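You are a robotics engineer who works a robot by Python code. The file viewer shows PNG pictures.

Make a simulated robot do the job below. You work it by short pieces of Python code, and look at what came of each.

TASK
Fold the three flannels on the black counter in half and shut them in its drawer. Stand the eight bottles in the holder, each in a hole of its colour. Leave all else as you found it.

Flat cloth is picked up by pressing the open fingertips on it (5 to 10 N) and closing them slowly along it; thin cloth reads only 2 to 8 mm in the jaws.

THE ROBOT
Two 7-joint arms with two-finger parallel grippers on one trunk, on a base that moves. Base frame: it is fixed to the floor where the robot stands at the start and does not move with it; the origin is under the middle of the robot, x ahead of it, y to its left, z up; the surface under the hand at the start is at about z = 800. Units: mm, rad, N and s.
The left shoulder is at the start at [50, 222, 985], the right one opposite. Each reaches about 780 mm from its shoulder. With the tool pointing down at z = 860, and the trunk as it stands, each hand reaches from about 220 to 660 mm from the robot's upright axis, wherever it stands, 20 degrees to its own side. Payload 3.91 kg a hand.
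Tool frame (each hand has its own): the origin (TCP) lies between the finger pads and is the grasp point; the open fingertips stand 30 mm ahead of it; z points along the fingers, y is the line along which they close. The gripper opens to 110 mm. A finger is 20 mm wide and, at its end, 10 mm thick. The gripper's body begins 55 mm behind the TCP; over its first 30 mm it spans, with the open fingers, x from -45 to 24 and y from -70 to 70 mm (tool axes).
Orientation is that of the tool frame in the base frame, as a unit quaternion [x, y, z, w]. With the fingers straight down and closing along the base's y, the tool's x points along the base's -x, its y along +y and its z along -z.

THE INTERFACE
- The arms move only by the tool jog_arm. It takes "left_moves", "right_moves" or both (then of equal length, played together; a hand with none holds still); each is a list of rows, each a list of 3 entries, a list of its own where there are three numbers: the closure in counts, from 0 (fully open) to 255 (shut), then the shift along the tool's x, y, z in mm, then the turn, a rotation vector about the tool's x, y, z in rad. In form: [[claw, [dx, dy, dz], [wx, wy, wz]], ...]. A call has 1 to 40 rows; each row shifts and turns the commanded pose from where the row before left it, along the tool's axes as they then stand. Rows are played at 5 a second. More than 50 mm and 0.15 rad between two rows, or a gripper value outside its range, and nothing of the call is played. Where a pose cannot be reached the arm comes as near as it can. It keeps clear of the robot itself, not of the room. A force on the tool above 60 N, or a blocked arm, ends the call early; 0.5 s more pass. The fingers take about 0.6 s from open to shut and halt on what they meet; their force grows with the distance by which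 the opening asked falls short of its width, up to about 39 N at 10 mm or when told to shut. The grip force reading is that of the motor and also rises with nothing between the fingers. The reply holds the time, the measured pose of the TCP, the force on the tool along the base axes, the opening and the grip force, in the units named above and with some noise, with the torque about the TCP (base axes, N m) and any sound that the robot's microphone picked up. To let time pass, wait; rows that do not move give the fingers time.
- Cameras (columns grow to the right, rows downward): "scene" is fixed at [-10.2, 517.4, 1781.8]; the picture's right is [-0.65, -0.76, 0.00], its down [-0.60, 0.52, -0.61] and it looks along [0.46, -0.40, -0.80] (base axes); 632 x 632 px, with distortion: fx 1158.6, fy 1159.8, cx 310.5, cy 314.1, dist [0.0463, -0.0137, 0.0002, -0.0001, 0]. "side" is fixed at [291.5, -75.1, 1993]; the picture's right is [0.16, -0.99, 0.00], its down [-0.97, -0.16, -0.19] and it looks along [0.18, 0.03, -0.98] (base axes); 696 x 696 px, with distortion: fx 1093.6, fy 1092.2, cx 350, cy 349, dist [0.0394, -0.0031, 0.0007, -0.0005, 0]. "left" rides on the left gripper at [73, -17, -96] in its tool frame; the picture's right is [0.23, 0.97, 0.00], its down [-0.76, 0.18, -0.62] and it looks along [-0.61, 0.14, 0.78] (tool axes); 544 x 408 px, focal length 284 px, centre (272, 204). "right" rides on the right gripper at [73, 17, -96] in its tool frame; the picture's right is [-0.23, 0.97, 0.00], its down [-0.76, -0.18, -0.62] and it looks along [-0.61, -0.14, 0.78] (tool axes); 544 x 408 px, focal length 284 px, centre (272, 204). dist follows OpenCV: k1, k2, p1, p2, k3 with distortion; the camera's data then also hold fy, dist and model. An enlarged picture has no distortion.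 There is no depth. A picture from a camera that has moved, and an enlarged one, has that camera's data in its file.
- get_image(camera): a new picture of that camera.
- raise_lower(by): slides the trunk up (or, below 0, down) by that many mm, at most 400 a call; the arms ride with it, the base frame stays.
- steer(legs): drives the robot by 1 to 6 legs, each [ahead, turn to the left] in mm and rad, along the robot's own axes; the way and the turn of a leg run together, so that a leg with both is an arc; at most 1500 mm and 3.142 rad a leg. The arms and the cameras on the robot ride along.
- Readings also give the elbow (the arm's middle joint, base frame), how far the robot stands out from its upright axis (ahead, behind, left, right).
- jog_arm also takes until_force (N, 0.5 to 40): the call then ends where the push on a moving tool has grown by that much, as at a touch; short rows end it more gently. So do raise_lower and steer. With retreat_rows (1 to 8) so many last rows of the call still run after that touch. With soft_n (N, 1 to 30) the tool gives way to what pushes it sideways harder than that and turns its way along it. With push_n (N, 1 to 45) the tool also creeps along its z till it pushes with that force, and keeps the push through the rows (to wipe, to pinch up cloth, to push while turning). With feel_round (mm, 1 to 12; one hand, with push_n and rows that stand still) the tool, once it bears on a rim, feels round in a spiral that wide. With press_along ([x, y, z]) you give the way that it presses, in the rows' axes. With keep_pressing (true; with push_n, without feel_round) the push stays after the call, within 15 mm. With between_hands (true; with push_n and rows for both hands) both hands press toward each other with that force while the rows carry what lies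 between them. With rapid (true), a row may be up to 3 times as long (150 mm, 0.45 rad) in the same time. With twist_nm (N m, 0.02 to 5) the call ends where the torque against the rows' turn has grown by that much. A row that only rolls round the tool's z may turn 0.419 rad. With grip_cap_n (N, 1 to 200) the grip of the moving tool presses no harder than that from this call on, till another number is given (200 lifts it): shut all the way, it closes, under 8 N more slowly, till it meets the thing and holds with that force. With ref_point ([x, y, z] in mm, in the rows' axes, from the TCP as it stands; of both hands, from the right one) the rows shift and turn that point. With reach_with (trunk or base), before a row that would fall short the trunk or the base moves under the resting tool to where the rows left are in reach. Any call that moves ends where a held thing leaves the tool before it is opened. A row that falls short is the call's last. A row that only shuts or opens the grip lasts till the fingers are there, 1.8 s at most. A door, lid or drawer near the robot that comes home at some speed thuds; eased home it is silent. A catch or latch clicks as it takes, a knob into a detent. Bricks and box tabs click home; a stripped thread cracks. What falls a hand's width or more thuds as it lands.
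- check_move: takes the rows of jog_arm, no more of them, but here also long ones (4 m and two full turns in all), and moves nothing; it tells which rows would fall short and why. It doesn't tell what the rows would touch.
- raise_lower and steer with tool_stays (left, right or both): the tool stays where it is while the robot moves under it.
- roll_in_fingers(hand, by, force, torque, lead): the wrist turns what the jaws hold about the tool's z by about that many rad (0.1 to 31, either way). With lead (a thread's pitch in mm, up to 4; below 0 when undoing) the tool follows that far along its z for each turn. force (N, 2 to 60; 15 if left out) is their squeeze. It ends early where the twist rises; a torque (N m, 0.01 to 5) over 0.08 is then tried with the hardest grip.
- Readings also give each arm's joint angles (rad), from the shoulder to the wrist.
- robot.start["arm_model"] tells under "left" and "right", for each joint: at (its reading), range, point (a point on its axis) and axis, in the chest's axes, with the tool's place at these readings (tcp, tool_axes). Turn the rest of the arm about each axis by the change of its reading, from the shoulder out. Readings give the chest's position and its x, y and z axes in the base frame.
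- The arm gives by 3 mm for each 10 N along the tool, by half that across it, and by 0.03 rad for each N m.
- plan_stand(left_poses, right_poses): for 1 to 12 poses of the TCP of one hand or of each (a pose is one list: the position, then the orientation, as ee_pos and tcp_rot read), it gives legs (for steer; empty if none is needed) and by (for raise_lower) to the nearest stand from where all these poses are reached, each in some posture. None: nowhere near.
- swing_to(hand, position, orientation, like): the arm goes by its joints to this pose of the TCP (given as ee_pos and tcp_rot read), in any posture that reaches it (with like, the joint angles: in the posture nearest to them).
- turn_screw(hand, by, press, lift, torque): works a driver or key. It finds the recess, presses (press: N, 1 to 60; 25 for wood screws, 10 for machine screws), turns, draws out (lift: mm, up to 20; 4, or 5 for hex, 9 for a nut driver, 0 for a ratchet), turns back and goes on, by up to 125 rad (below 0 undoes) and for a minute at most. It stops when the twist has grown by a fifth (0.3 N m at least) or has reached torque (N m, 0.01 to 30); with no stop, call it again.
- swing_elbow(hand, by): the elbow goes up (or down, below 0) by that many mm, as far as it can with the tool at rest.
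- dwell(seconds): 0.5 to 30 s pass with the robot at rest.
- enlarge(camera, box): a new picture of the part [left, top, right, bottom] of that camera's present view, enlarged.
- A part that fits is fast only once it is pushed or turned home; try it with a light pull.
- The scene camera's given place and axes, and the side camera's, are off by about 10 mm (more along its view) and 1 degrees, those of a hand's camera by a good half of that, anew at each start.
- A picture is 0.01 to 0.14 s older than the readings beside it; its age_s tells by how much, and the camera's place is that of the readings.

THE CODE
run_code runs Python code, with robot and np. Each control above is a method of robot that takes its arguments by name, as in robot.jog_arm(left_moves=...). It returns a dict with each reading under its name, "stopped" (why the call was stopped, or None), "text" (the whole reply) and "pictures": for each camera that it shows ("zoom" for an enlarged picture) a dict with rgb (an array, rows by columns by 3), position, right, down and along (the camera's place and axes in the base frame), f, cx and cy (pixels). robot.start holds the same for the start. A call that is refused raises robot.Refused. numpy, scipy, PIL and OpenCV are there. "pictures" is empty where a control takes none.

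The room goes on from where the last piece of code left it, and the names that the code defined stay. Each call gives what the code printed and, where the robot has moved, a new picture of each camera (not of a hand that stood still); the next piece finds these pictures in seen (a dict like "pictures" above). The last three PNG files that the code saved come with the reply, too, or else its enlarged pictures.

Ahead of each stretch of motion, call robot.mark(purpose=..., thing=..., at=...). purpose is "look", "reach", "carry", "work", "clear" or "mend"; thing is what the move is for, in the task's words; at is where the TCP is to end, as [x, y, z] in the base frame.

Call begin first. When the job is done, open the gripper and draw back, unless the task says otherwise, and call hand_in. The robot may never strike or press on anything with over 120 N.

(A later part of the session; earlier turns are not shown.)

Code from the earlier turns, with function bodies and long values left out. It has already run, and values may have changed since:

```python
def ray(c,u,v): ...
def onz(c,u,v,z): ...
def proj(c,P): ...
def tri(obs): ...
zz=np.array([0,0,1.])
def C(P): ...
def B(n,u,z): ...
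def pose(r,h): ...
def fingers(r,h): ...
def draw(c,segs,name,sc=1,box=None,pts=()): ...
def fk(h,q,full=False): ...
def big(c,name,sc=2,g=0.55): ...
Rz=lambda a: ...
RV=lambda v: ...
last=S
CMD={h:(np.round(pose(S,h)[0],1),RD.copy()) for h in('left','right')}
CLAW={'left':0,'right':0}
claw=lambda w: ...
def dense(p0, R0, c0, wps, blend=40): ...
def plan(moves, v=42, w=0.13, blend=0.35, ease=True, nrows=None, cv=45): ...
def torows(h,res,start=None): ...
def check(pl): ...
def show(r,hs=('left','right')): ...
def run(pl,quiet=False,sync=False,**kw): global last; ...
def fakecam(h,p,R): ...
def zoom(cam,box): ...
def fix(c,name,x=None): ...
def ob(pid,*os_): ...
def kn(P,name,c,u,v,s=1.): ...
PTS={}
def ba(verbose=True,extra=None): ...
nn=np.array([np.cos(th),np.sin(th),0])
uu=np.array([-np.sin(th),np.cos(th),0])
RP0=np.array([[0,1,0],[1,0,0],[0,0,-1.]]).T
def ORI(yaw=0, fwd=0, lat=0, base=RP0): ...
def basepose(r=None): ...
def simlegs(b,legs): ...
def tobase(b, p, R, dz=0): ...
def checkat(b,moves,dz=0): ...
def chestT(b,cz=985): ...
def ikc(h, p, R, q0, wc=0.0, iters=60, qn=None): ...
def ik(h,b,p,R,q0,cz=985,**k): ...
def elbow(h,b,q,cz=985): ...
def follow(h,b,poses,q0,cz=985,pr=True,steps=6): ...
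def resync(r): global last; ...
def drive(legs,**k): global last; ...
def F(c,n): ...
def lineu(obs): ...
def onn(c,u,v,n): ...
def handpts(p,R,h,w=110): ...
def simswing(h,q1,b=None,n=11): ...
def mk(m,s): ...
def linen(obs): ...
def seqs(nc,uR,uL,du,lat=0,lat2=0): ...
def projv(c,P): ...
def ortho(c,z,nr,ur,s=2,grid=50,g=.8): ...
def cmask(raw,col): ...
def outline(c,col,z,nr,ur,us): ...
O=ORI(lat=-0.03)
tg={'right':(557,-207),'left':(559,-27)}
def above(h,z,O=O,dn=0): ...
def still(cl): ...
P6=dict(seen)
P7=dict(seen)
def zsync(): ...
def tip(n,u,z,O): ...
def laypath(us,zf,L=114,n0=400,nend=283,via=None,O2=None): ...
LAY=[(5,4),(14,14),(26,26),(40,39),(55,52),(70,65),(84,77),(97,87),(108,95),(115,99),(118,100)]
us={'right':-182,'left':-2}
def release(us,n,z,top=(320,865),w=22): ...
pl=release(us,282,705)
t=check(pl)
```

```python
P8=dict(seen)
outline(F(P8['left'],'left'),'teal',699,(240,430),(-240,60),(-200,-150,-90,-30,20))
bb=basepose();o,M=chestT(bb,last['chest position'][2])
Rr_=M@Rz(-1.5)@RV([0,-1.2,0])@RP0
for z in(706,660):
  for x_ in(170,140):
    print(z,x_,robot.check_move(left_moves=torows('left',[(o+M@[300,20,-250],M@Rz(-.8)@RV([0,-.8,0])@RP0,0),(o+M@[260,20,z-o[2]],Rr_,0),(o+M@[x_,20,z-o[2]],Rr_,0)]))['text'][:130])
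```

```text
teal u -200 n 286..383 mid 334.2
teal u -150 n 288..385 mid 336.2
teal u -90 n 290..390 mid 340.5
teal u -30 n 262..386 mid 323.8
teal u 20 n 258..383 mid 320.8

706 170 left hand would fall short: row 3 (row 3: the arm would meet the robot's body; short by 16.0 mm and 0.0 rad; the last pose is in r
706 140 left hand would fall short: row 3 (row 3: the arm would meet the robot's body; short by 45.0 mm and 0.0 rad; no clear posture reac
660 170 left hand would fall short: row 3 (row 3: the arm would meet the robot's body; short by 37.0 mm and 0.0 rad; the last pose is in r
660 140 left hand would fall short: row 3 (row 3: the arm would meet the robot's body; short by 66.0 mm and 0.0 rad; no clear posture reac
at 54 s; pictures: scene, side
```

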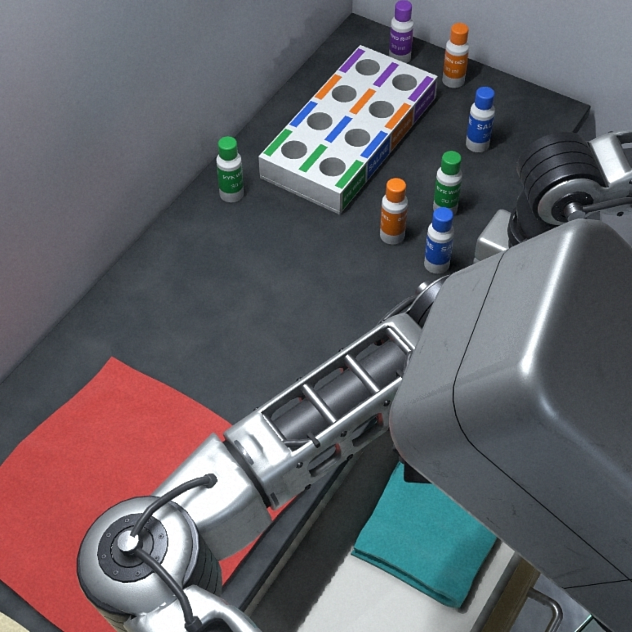

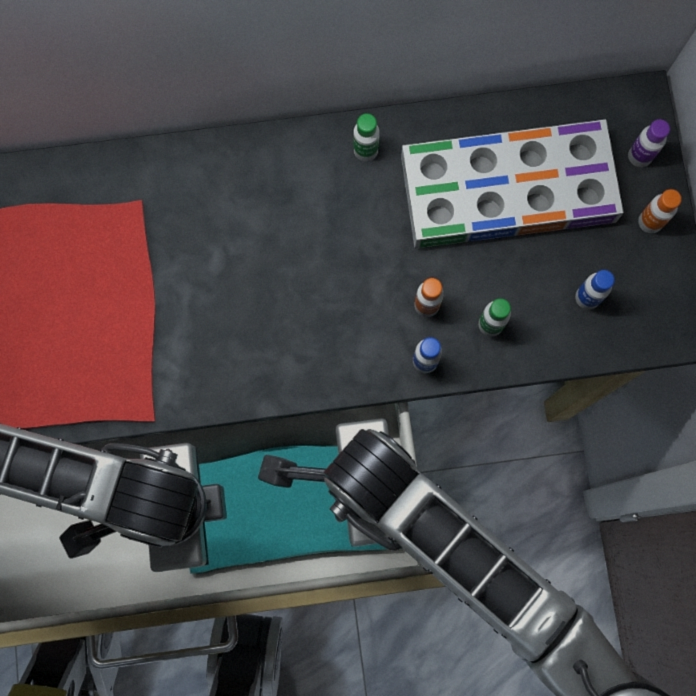

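```python
for b2 in[(12,159,.22),(12,159,.27),(17,159,.22)]:
  for nm,a in[('red',(557,65,245,45,0)),('beige',(558,335,515,-225,.05)),('beige',(558,335,515,-225,.12)),('beige',(558,335,515,-225,.2))]:
    print(b2,nm,a[-1],checkat(b2,seqs(*a))[:330].replace('with reach_with the robot looks for a place from which the rows are in reach',''))
```

```text
(12, 159, 0.22) red 0 every row is in reach
(12, 159, 0.22) beige 0.05 every row is in reach
(12, 159, 0.22) beige 0.12 every row is in reach
(12, 159, 0.22) beige 0.2 every row is in reach
(12, 159, 0.27) red 0 every row is in reach
(12, 159, 0.27) beige 0.05 every row is in reach
(12, 159, 0.27) beige 0.12 every row is in reach
(12, 159, 0.27) beige 0.2 every row is in reach
(17, 159, 0.22) red 0 every row is in reach
(17, 159, 0.22) beige 0.05 every row is in reach
(17, 159, 0.22) beige 0.12 every row is in reach
(17, 159, 0.22) beige 0.2 every row is in reach
at 54 s; pictures: scene, side
```

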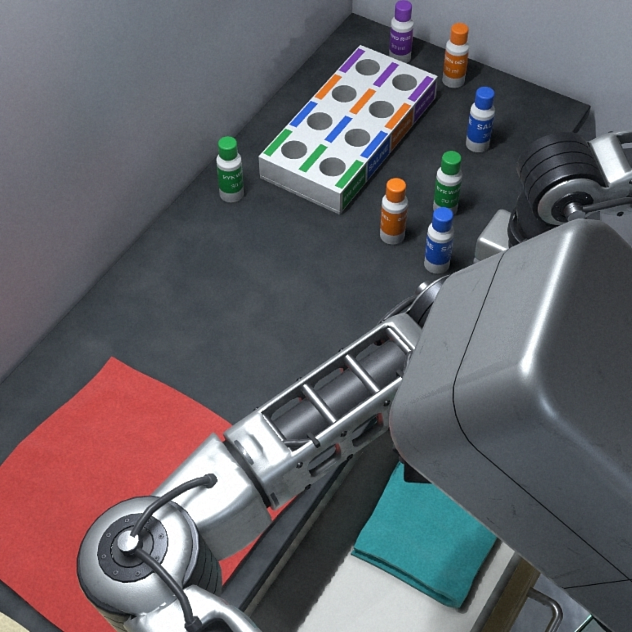

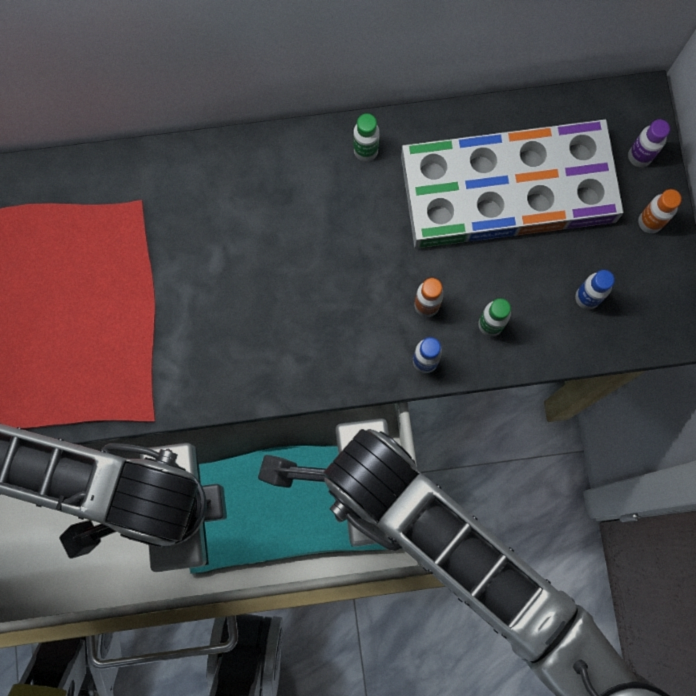

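```python
robot.mark(purpose='reach',thing='red flannel',at=B(555,63,833).tolist())
r=drive([[-14,.47]])
P9=dict(robot.get_image(camera='side')['pictures'])
def pinch(tg_,O,name,pre=None):
    global tg
    tg=tg_
    wp={h:([] if pre is None else pre[h])+[(tip(tg[h][0]-15,tg[h][1],850,O),O,claw(44)),(tip(*tg[h],805.5,O),O,claw(44))] for h in('left','right')}
    pl=plan(wp,v=38);t=check(pl);print(len(pl['left']),t)
    if not t.startswith('every'): return None
    robot.mark(purpose='reach',thing=name,at=pl['right'][-1][0].tolist())
    return run(pl)
def close_on(name):
    robot.mark(purpose='work',thing=name,at=CMD['right'][0].tolist())
    ws=(44,44,44,44,39,34,29,24,19,14,7,0,0)
    pl={h:[(CMD[h][0]+uu*0.06*(i%2)*(3<i<12),CMD[h][1],claw(w)) for i,w in enumerate(ws)] for h in('left','right')}
    return run(pl,push_n=7)
r=pinch({'right':(555,64),'left':(561,244)},ORI(),'red flannel')
```

```text
t 55.5 stopped None base [-31.6, 150.1, 0.504] out [430.0, 290.0, 290.0, 550.0] chest [-33.9, 156.4, 1063.9]
left C [346.3 145.5 895.2] err [-0.8 -0.2  0.2] rerr 0.002 F [-1.3  0.7  1.4] w 44.1 gf 0.1 q [1.471, -0.003, -1.414, 1.733, 1.497, -1.74, 0.405] el [ 310.4  428.1 1038. ]
right C [427.2 -15.4 894.9] err [-0.2  0.  -0.1] rerr 0.005 F [-1.9 -0.6 -1.3] w 44.1 gf 0.0 q [1.604, 1.143, -1.532, 2.122, -1.527, 1.62, -0.841] el [ 300.9 -274.7 1069. ]
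base C [13.196, 159.487, 0.209] planned [13.377, 159.54, 0.216]
9 every row is in reach
t 57.7 stopped None base [-31.6, 150.1, 0.504] out [610.0, 290.0, 290.0, 460.0] chest [-34.1, 156.6, 1064.0]
left C [559.9 244.1 835.2] err [-1.1  0.1 -0.3] rerr 0.007 F [-1.1  1.2 -0.1] w 44.1 gf 0.1 q [1.443, -0.129, -1.438, 0.689, 1.377, -1.573, -0.963] el [ 312.6  390.8 1030. ]
right C [554.9  64.1 835.5] err [-0.1  0.1  0. ] rerr 0.002 F [-0.7 -2.  -1.3] w 44.1 gf 0.0 q [1.484, 0.684, -1.566, 1.464, -1.632, 1.513, -0.581] el [ 381.3 -165.4 1043. ]
   left joints allow a turn about the tool's z of [1.92, -4.014]
   right joints allow a turn about the tool's z of [3.491, -2.269]
at 58 s; pictures: scene, right, left, side
```

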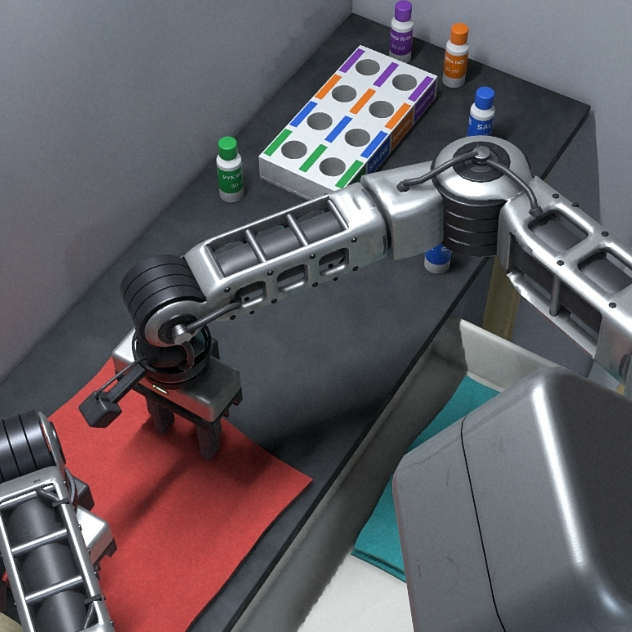

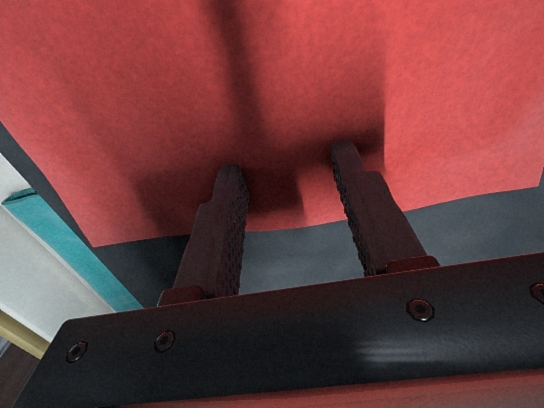

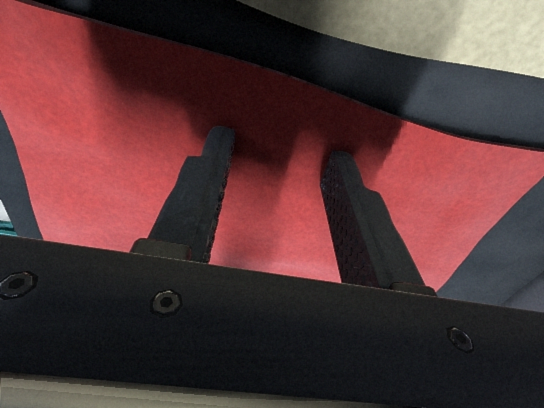

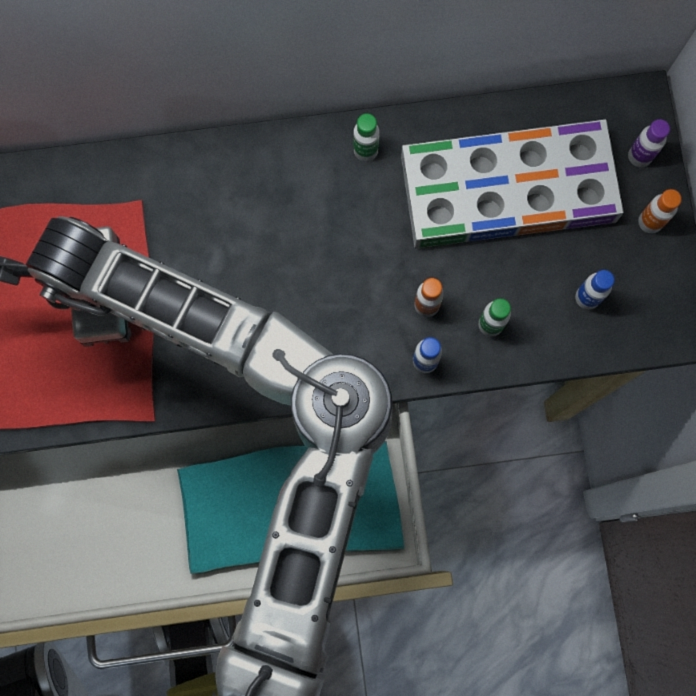

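```python
def close_on(name):
    robot.mark(purpose='work',thing=name,at=CMD['right'][0].tolist())
    ws=(44,44,44,44,39,34,29,24,19,14,7,0,0)
    pl={h:[(CMD[h][0]+CMD[h][1][:,2]*min(i+1,2)*1.3+uu*0.06*(i%2)*(3<i<12),CMD[h][1],claw(w)) for i,w in enumerate(ws)] for h in('left','right')}
    return run(pl,push_n=7)
r=close_on('red flannel')
```

```text
t 66.0 stopped None base [-31.6, 150.1, 0.504] out [610.0, 290.0, 290.0, 460.0] chest [-35.1, 156.4, 1063.9]
left C [559.7 243.7 833.3] err [-1.3 -0.3  0.4] rerr 0.003 F [0.3 1.3 6.5] w 8.4 gf 4.4 q [1.438, -0.129, -1.435, 0.689, 1.368, -1.566, -0.969] el [ 311.6  391.1 1028. ]
right C [554.9  64.8 833.2] err [-0.1  0.8  0.3] rerr 0.011 F [-2.5 -1.2  8.2] w 8.7 gf 4.5 q [1.477, 0.684, -1.566, 1.47, -1.642, 1.503, -0.576] el [ 381.  -166.4 1041. ]
   left joints allow a turn about the tool's z of [1.92, -4.014]
   right joints allow a turn about the tool's z of [3.491, -2.269]
at 66 s; pictures: scene, right, left, side
```

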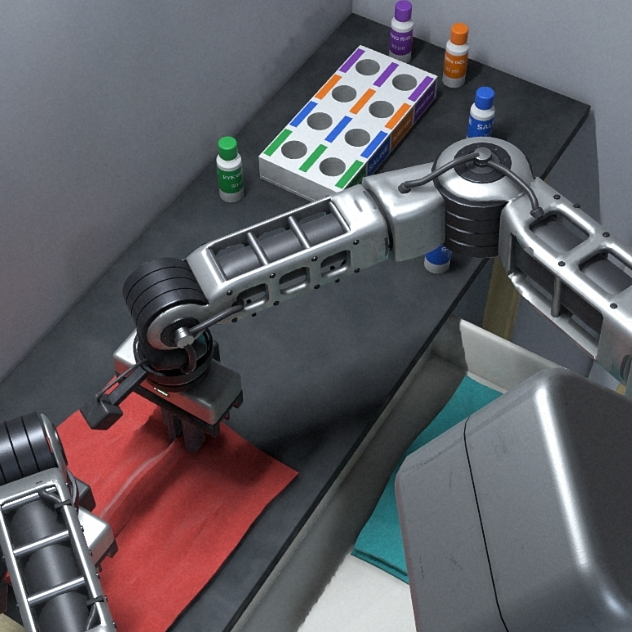

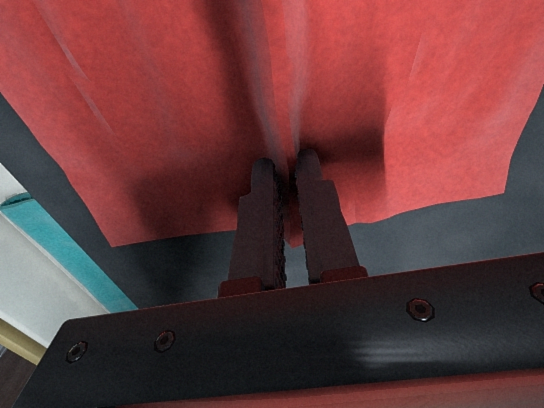

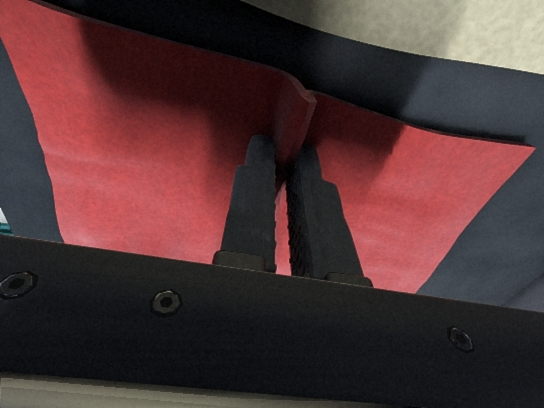

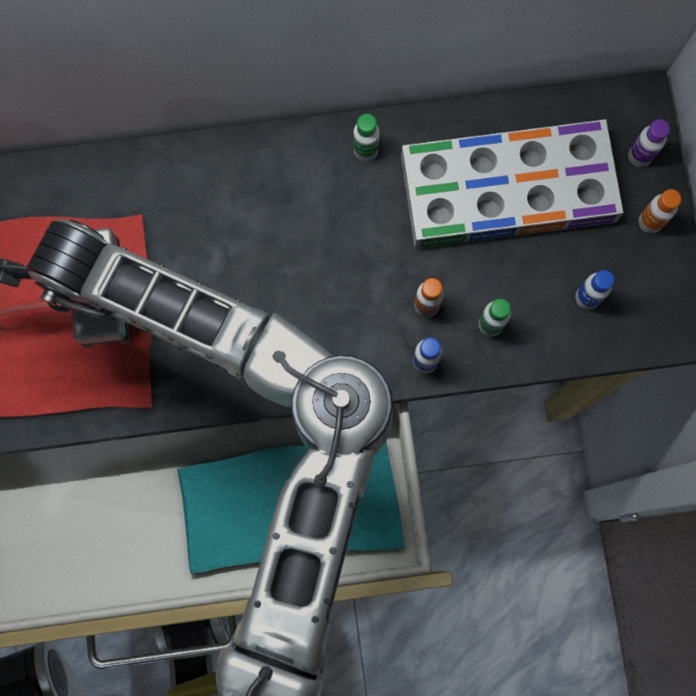

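```python
P10=dict(seen)
outline(F(P10['side'],'side'),'red',805.5,(400,720),(10,310),(45,110,155,180))
def lift(name,H=130):
    for h in('left','right'):
        p,R=pose(last,h);CMD[h]=(p+R[:,2]*2.5,CMD[h][1])
    robot.mark(purpose='work',thing=name,at=(CMD['right'][0]+zz*H).tolist())
    pl={h:[(CMD[h][0]+zz*d*H/126,CMD[h][1],255) for d in(0,3,10,22,38,56,74,92,108,120,126)] for h in('left','right')}
    return run(pl)
r=lift('red flannel')
```

```text
red u 45 n 444..662 mid 552.5
red u 110 n 450..670 mid 560.0
red u 155 n 450..676 mid 563.0
red u 180 n 452..675 mid 563.2
   n 450 u 39..162;   n 500 u 82..198;   n 556 u 116..194;   n 665 u 86..186;
t 68.6 stopped None base [-31.6, 150.1, 0.504] out [610.0, 290.0, 290.0, 460.0] chest [-34.0, 156.6, 1063.9]
left C [559.5 244.1 959.1] err [-0.2  0.4 -1.7] rerr 0.004 F [-0.1 -1.4 -0.9] w 4.4 gf 31.6 q [1.649, -0.159, -1.307, 0.639, 1.415, -1.78, -0.99] el [ 313.4  383.2 1092. ]
right C [554.6  64.2 958. ] err [-0.4 -0.6 -2.7] rerr 0.002 F [-0.9 -1.5 -2.4] w 4.6 gf 29.5 q [1.682, 0.665, -1.463, 1.435, -1.508, 1.758, -0.581] el [ 382.8 -160.6 1093. ]
   left joints allow a turn about the tool's z of [1.92, -4.014]
   right joints allow a turn about the tool's z of [3.491, -2.269]
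at 69 s; pictures: scene, right, left, side
```

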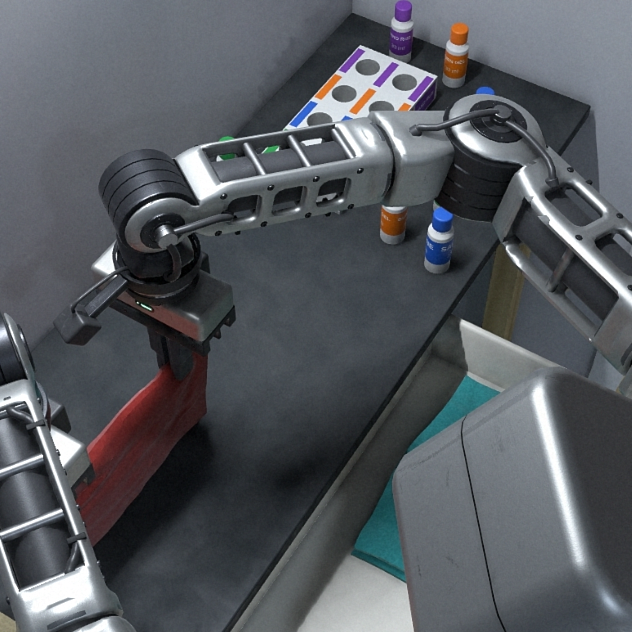

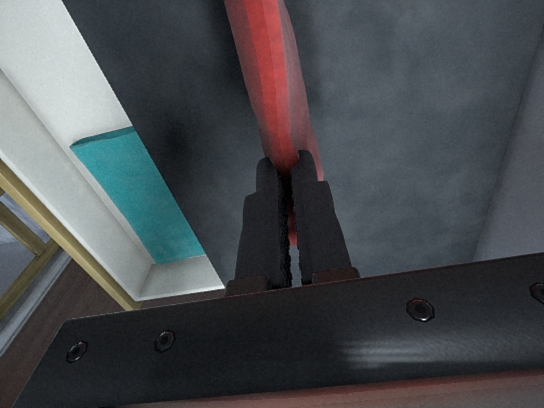

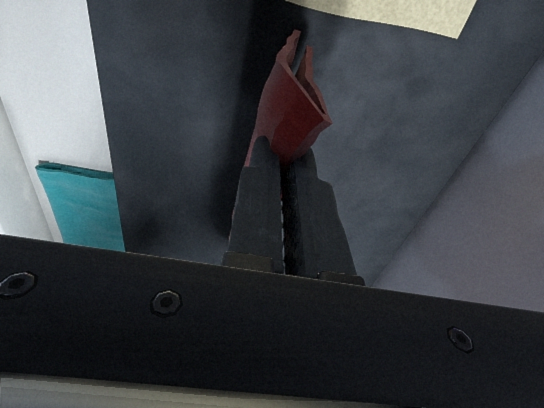

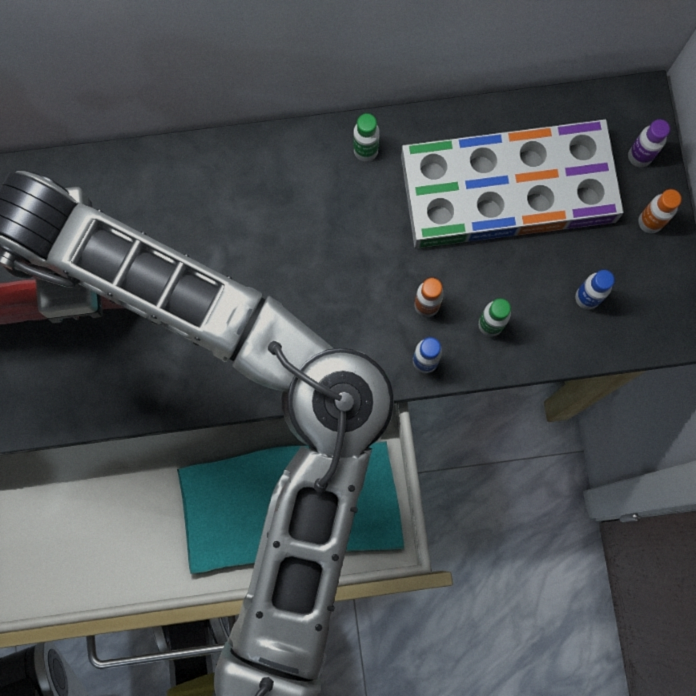

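```python
zsync()
us={'right':105,'left':285}
pl=laypath(us,691,via=(490,{'right':88,'left':268},932))
t=check(pl);print(len(pl['left']),t)
if t.startswith('every'):
    robot.mark(purpose='carry',thing='red flannel',at=pl['right'][-1][0].tolist())
    r=run(pl)
```

```text
22 every row is in reach
t 75.9 stopped None base [-31.6, 150.1, 0.504] out [360.0, 290.0, 410.0, 460.0] chest [-34.0, 156.6, 1064.3]
right C [282.8 105.6 734. ] err [ 0.8  0.6 -1. ] rerr 0.002 F [-1.2 -1.2 -1.5] w 4.6 gf 29.8 q [1.21, 0.67, -1.817, 2.318, -2.105, 1.438, 0.36] el [ 366.5 -166.1  973. ]
left C [282.6 284.9 734.9] err [ 0.6 -0.1 -0.1] rerr 0.003 F [-0.1 -1.6  1.1] w 4.4 gf 31.4 q [1.187, 0.52, -1.716, 2.136, 1.105, -1.473, -0.119] el [230.5 567.4 961. ]
   left joints allow a turn about the tool's z of [3.142, -3.491]
   right joints allow a turn about the tool's z of [3.142, -3.665]
at 76 s; pictures: scene, right, left, side
```

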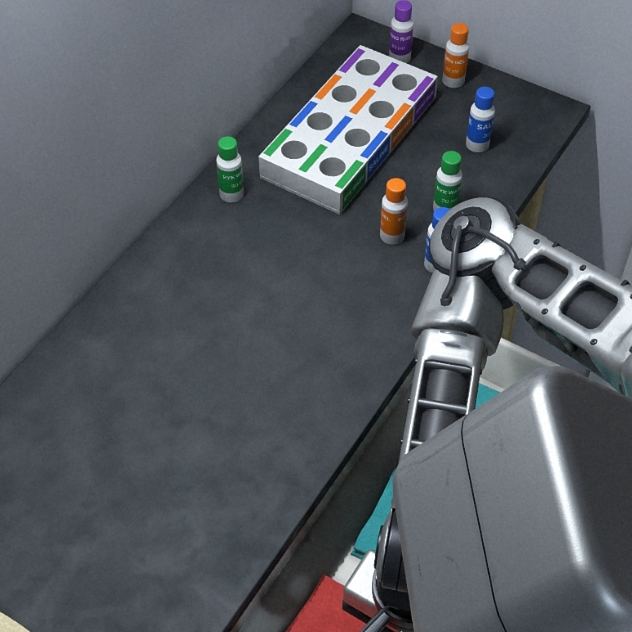

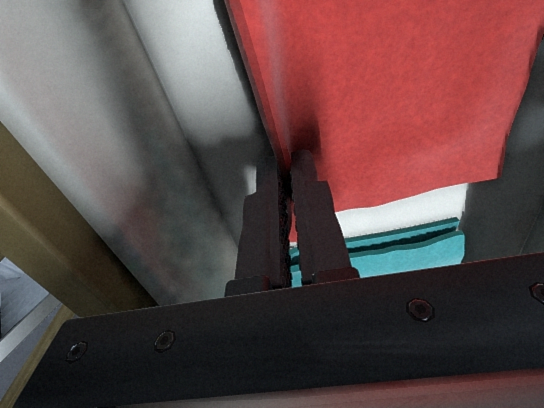

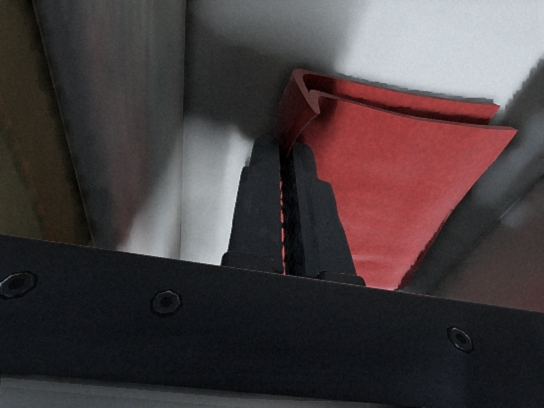

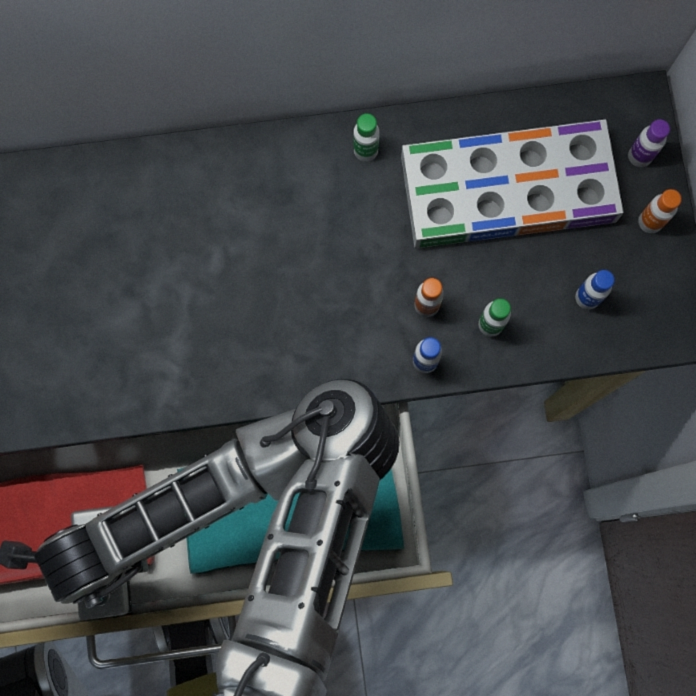

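```python
def release(us,n,z,top=(320,865),du=0,w=22,wend=44):
    O2=ORI();pl={}
    for h,u in us.items():
        pl[h]=[(tip(n-5,u,z+2,O2),O2,255),(tip(n-11,u,z+4,O2),O2,claw(w)),(tip(n-14,u,z+8,O2),O2,claw(w)),(tip(n-14,u,z+22,O2),O2,claw(w)),(tip(n-11,u,z+48,O2),O2,claw(w))]
    old=dict(CMD);oc=dict(CLAW)
    for h in us: CMD[h]=pl[h][-1][:2];CLAW[h]=claw(w)
    b_=plan({h:[(tip(n+5,u,810,O2),O2,claw(w)),(tip(top[0],u+du,top[1],O2),O2,claw(wend))] for h,u in us.items()},v=38)
    CMD.update(old);CLAW.update(oc)
    return {h:pl[h]+b_[h] for h in us}
pl=release(us,282,705,top=(350,875),du=70);t=check(pl);print(t)
if t.startswith('every'):
    robot.mark(purpose='clear',thing='red flannel',at=pl['right'][-1][0].tolist())
    r=run(pl)
```

```text
every row is in reach
t 78.9 stopped None base [-31.6, 150.1, 0.504] out [430.0, 290.0, 460.0, 400.0] chest [-34.0, 156.6, 1063.5]
right C [350.9 175.3 904.3] err [ 0.9  0.3 -0.7] rerr 0.002 F [-1.2 -1.2 -1.7] w 44.5 gf 0.0 q [1.567, 0.478, -1.457, 2.08, -1.518, 1.67, 0.241] el [ 400.1 -107.4 1065. ]
left C [350.4 355.8 905.6] err [0.4 0.8 0.6] rerr 0.005 F [-0.2 -1.7  0.1] w 44.6 gf 0.1 q [1.513, 0.691, -1.391, 2.053, 1.6, -1.716, -0.422] el [ 215.9  608.5 1053. ]
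   left joints allow a turn about the tool's z of [2.443, -3.316]
   right joints allow a turn about the tool's z of [2.793, -3.142]
at 79 s; pictures: scene, right, left, side
```

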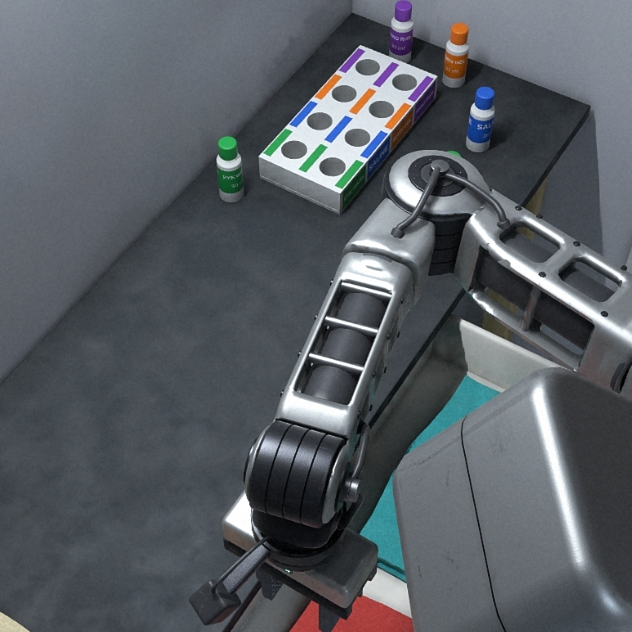

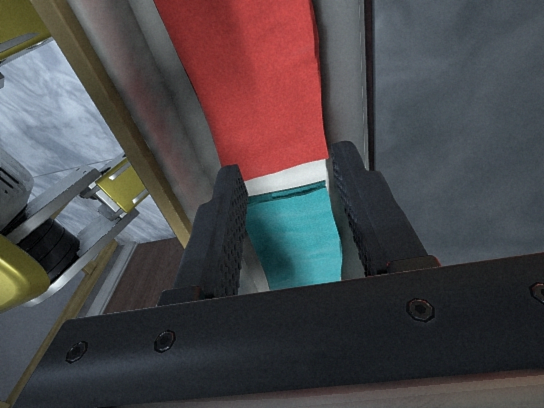

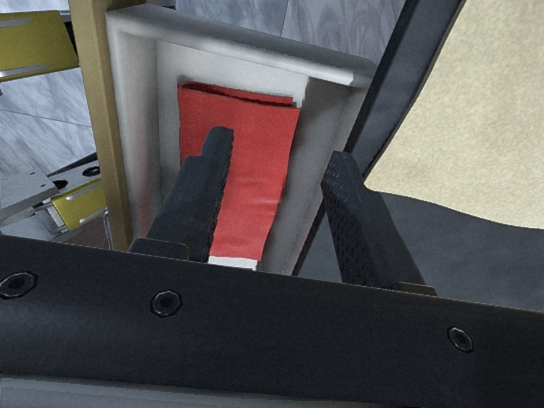

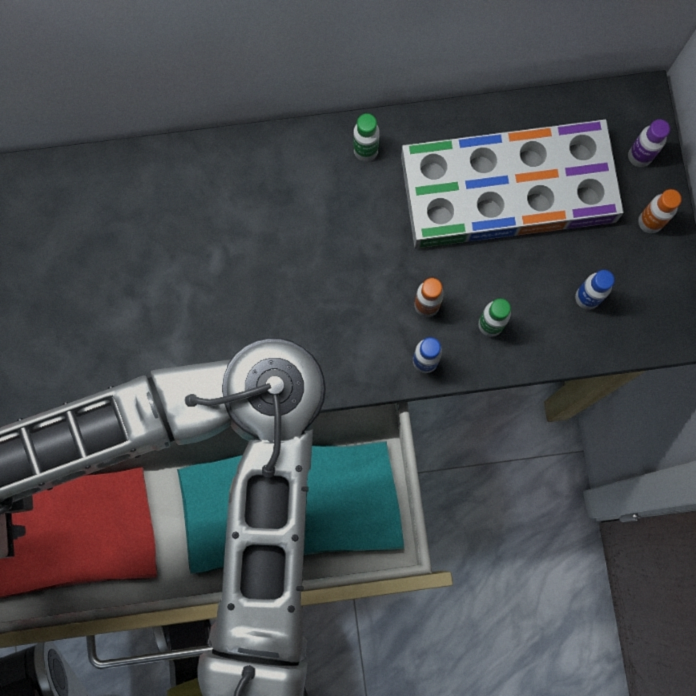

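```python
P11=dict(seen)
L11=F(P11['left'],'left')
print('beige NR',C(onz(L11,365,186,805.5)),'was',C(PTS['beigeNR']))
print('red corners',[C(onz(L11,u,v,z)) for u,v,z in[(178,85,698),(299,109,700),(292,98,694),(262,259,700)]])
r=pinch({'right':(558.5,336),'left':(559.5,515)},ORI(lat=.05),'beige flannel')
```

```text
beige NR [433.1 308.6 805.5] was [430.5 304.6 805.2]
red corners [array([257.9, 317.3, 698. ]), array([381.9, 321.1, 700. ]), array([372.7, 328.6, 694. ]), array([390.6,  79.7, 700. ])]
10 every row is in reach
t 81.6 stopped None base [-31.6, 150.1, 0.504] out [670.0, 290.0, 380.0, 290.0] chest [-34.0, 156.6, 1063.5]
left C [559.6 513.6 835.1] err [ 0.1  0.1 -0.4] rerr 0.004 F [-0.3 -0.1  1.3] w 43.7 gf 0.0 q [1.461, 0.379, -1.461, 0.771, 1.4, -1.557, -1.388] el [ 273.1  535.6 1035. ]
right C [559.4 334.2 835.4] err [ 0.9 -0.3 -0.1] rerr 0.003 F [-2.  -1.7 -2.2] w 44.5 gf 0.0 q [1.489, -0.346, -1.518, 0.271, -1.635, 1.478, -0.747] el [ 350.1  126.4 1042. ]
   left joints allow a turn about the tool's z of [1.571, -4.363]
   right joints allow a turn about the tool's z of [3.665, -2.269]
at 82 s; pictures: scene, right, left, side
```

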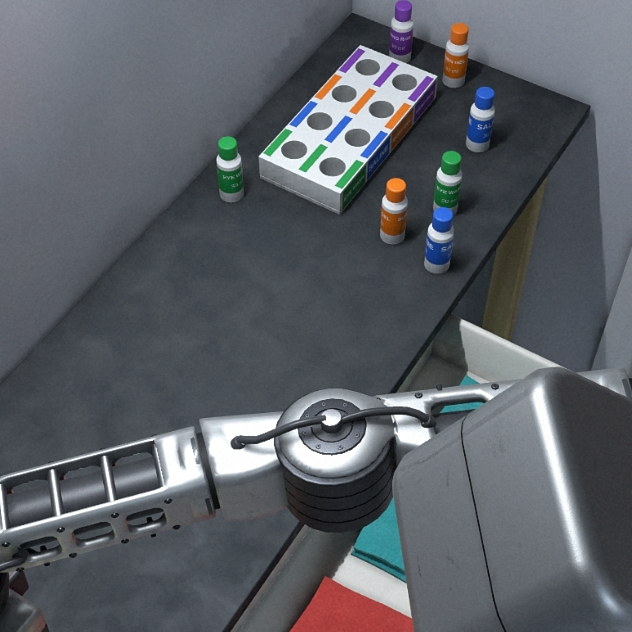

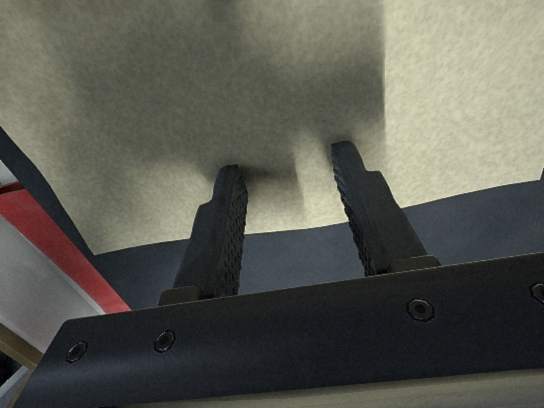

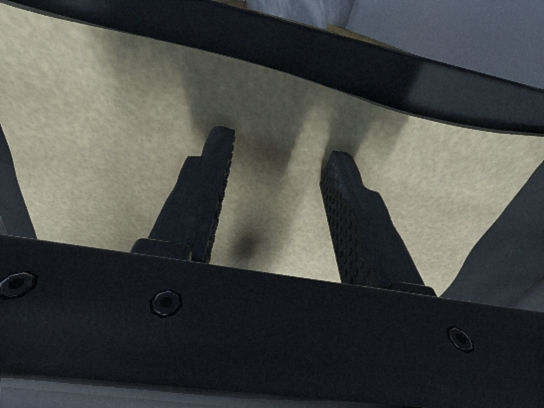

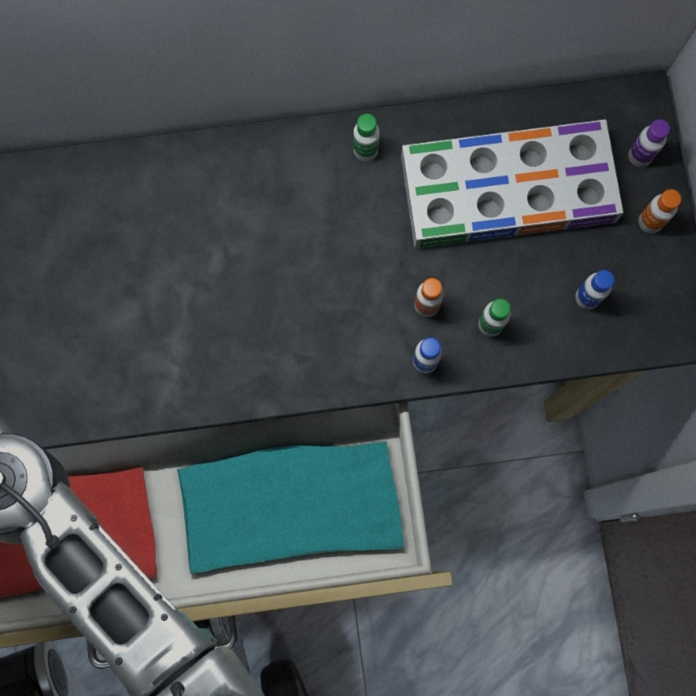

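```python
P12=dict(seen);R12=F(P12['right'],'right');L12=F(P12['left'],'left')
a,b_=C(onz(R12,94,255,805)),C(onz(R12,541,181,805));print('right corners',a,b_,(a[0]+b_[0])/2)
a2,b2_=C(onz(L12,12,160,805)),C(onz(L12,515,175,805));print('left edges',a2,b2_,(a2[0]+b2_[0])/2)
if abs((a[0]+b_[0])/2-559)<4.5 and abs((a2[0]+b2_[0])/2-560)<6:
    r=close_on('beige flannel')
```

```text
right corners [428.5 304.3 805. ] [682.5 301.2 805. ] 555.5124419711235
left edges [437.5 487.5 805. ] [674.  532.5 805. ] 555.754577549624
t 89.9 stopped None base [-31.6, 150.1, 0.504] out [670.0, 290.0, 370.0, 290.0] chest [-34.9, 155.8, 1063.5]
left C [559.4 513.4 833.4] err [-0.1 -0.3  0.5] rerr 0.003 F [-0.8  0.5  7.4] w 4.4 gf 33.2 q [1.454, 0.375, -1.454, 0.764, 1.391, -1.553, -1.393] el [ 273.8  534.4 1033. ]
right C [558.8 335.  833.5] err [0.3 0.3 0.6] rerr 0.010 F [-2.  -1.5  6.8] w 8.0 gf 5.2 q [1.485, -0.358, -1.524, 0.255, -1.639, 1.47, -0.749] el [ 347.8  129.2 1041. ]
   left joints allow a turn about the tool's z of [1.571, -4.363]
   right joints allow a turn about the tool's z of [3.665, -2.269]
at 90 s; pictures: scene, right, left, side
```

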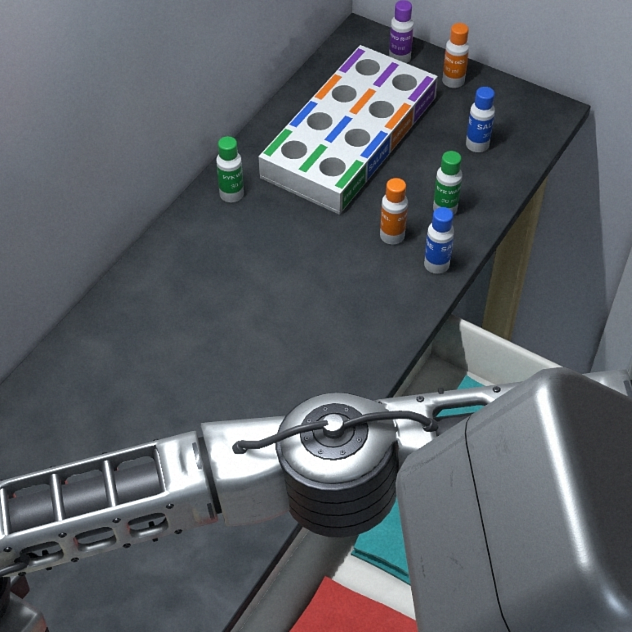

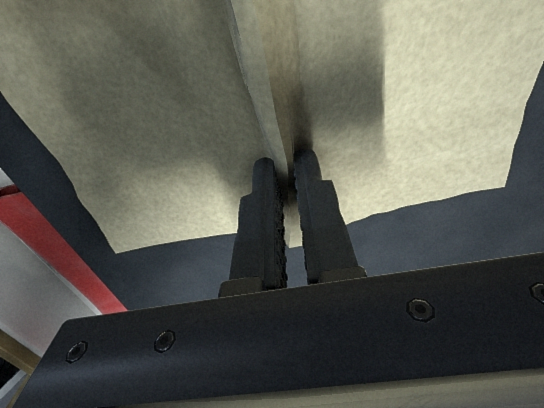

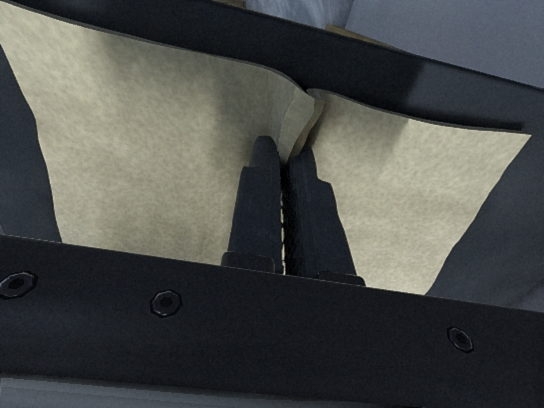

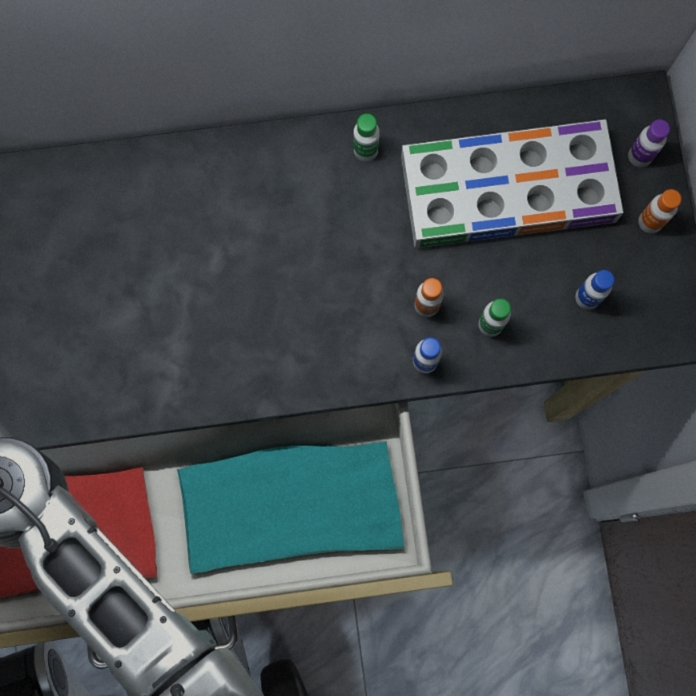

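```python
for h in('left','right'):
    p,R=pose(last,h);CMD[h]=(p+R[:,2]*2.5,CMD[h][1])
pl={h:[(CMD[h][0]+zz*d*132/126-(nn*18+uu*6)*(d/126)**2,CMD[h][1],255) for d in(0,3,10,22,38,56,74,92,108,120,126)] for h in('left','right')}
t=check(pl);print(t)
if t.startswith('every'):
    robot.mark(purpose='work',thing='beige flannel',at=pl['right'][-1][0].tolist())
    r=run(pl)
```

```text
every row is in reach
t 92.5 stopped None base [-31.6, 150.1, 0.504] out [650.0, 290.0, 400.0, 290.0] chest [-34.0, 156.5, 1064.1]
left C [541.2 507.9 961.3] err [-0.2  0.4 -1.6] rerr 0.003 F [ 0.9 -0.7  0.2] w 4.4 gf 33.1 q [1.662, 0.438, -1.407, 0.902, 1.459, -1.796, -1.325] el [ 264.2  550.9 1092. ]
right C [541.1 328.8 960.2] err [ 0.3 -0.3 -2.8] rerr 0.004 F [-2.2  0.5 -3.5] w 4.4 gf 36.9 q [1.702, -0.208, -1.443, 0.574, -1.559, 1.686, -0.567] el [ 369.7   91.1 1104. ]
   left joints allow a turn about the tool's z of [1.571, -4.363]
   right joints allow a turn about the tool's z of [3.491, -2.443]
at 93 s; pictures: scene, right, left, side
```

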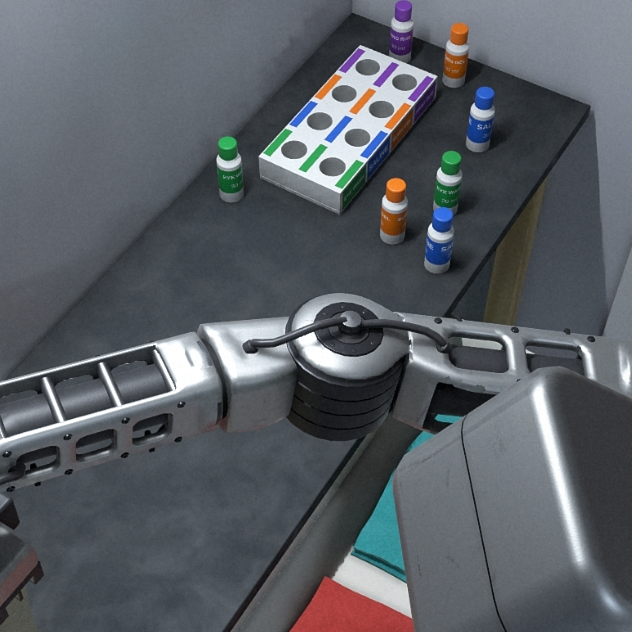

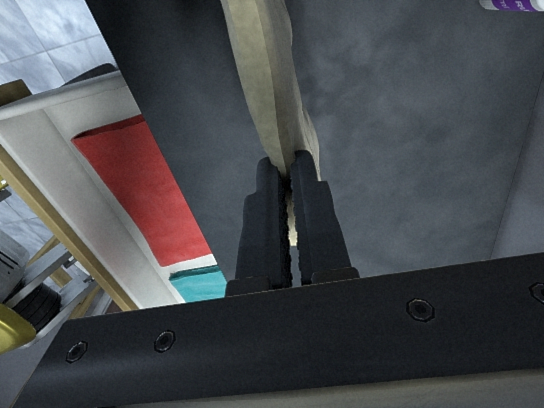

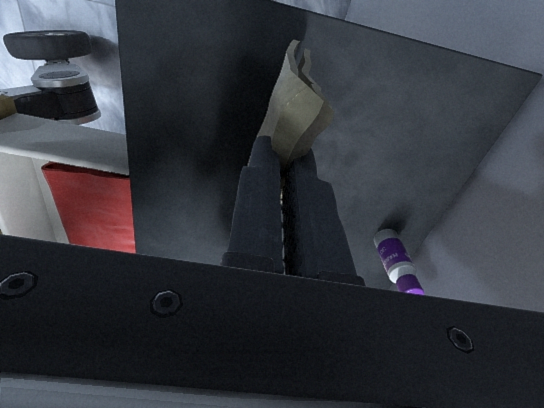

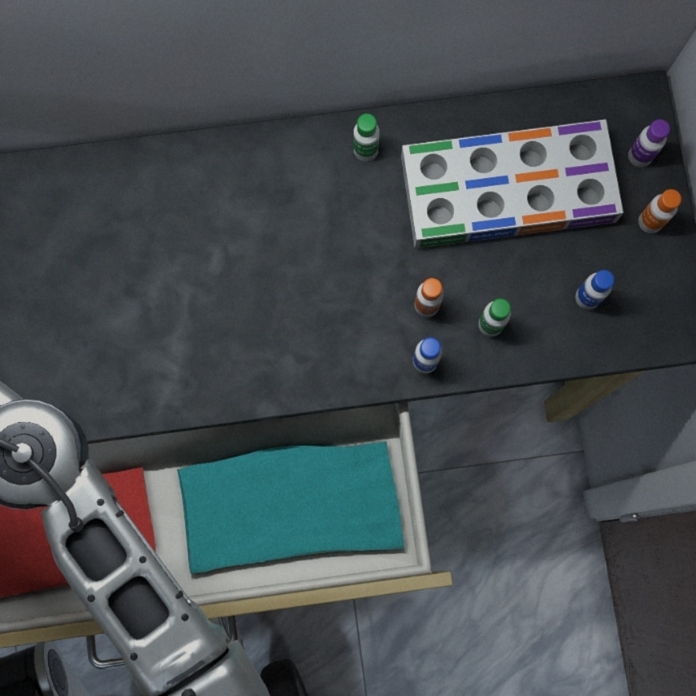

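```python
P13=dict(seen);r13=last
ZL13=zoom('left',[340,205,476,307]);ZR13=zoom('right',[408,0,544,102])
zsync()
us={'right':106,'left':285}
pl=laypath(us,700,n0=394,via=(465,{'right':200,'left':379},932))
t=check(pl);print(len(pl['left']),t)
if t.startswith('every'):
    robot.mark(purpose='carry',thing='beige flannel',at=pl['right'][-1][0].tolist())
    r=run(pl)
```

```text
25 every row is in reach
t 99.2 stopped None base [-31.6, 150.1, 0.504] out [370.0, 290.0, 410.0, 450.0] chest [-34.0, 156.6, 1063.2]
right C [276.1 107.1 742.9] err [ 0.1  1.1 -1.1] rerr 0.007 F [-0.4 -0.6 -1.7] w 4.4 gf 36.5 q [1.159, 0.672, -1.745, 2.354, -2.108, 1.504, 0.367] el [ 362.1 -166.9  962. ]
left C [276.6 284.9 744.1] err [ 0.6 -0.1  0.1] rerr 0.002 F [ 0.6 -0.7  1.5] w 4.4 gf 32.8 q [1.216, 0.524, -1.719, 2.173, 1.131, -1.484, -0.093] el [233.  568.8 967. ]
   left joints allow a turn about the tool's z of [3.142, -3.491]
   right joints allow a turn about the tool's z of [2.967, -3.84]
at 99 s; pictures: scene, right, left, side, 162_zoom.png, 163_zoom.png
```

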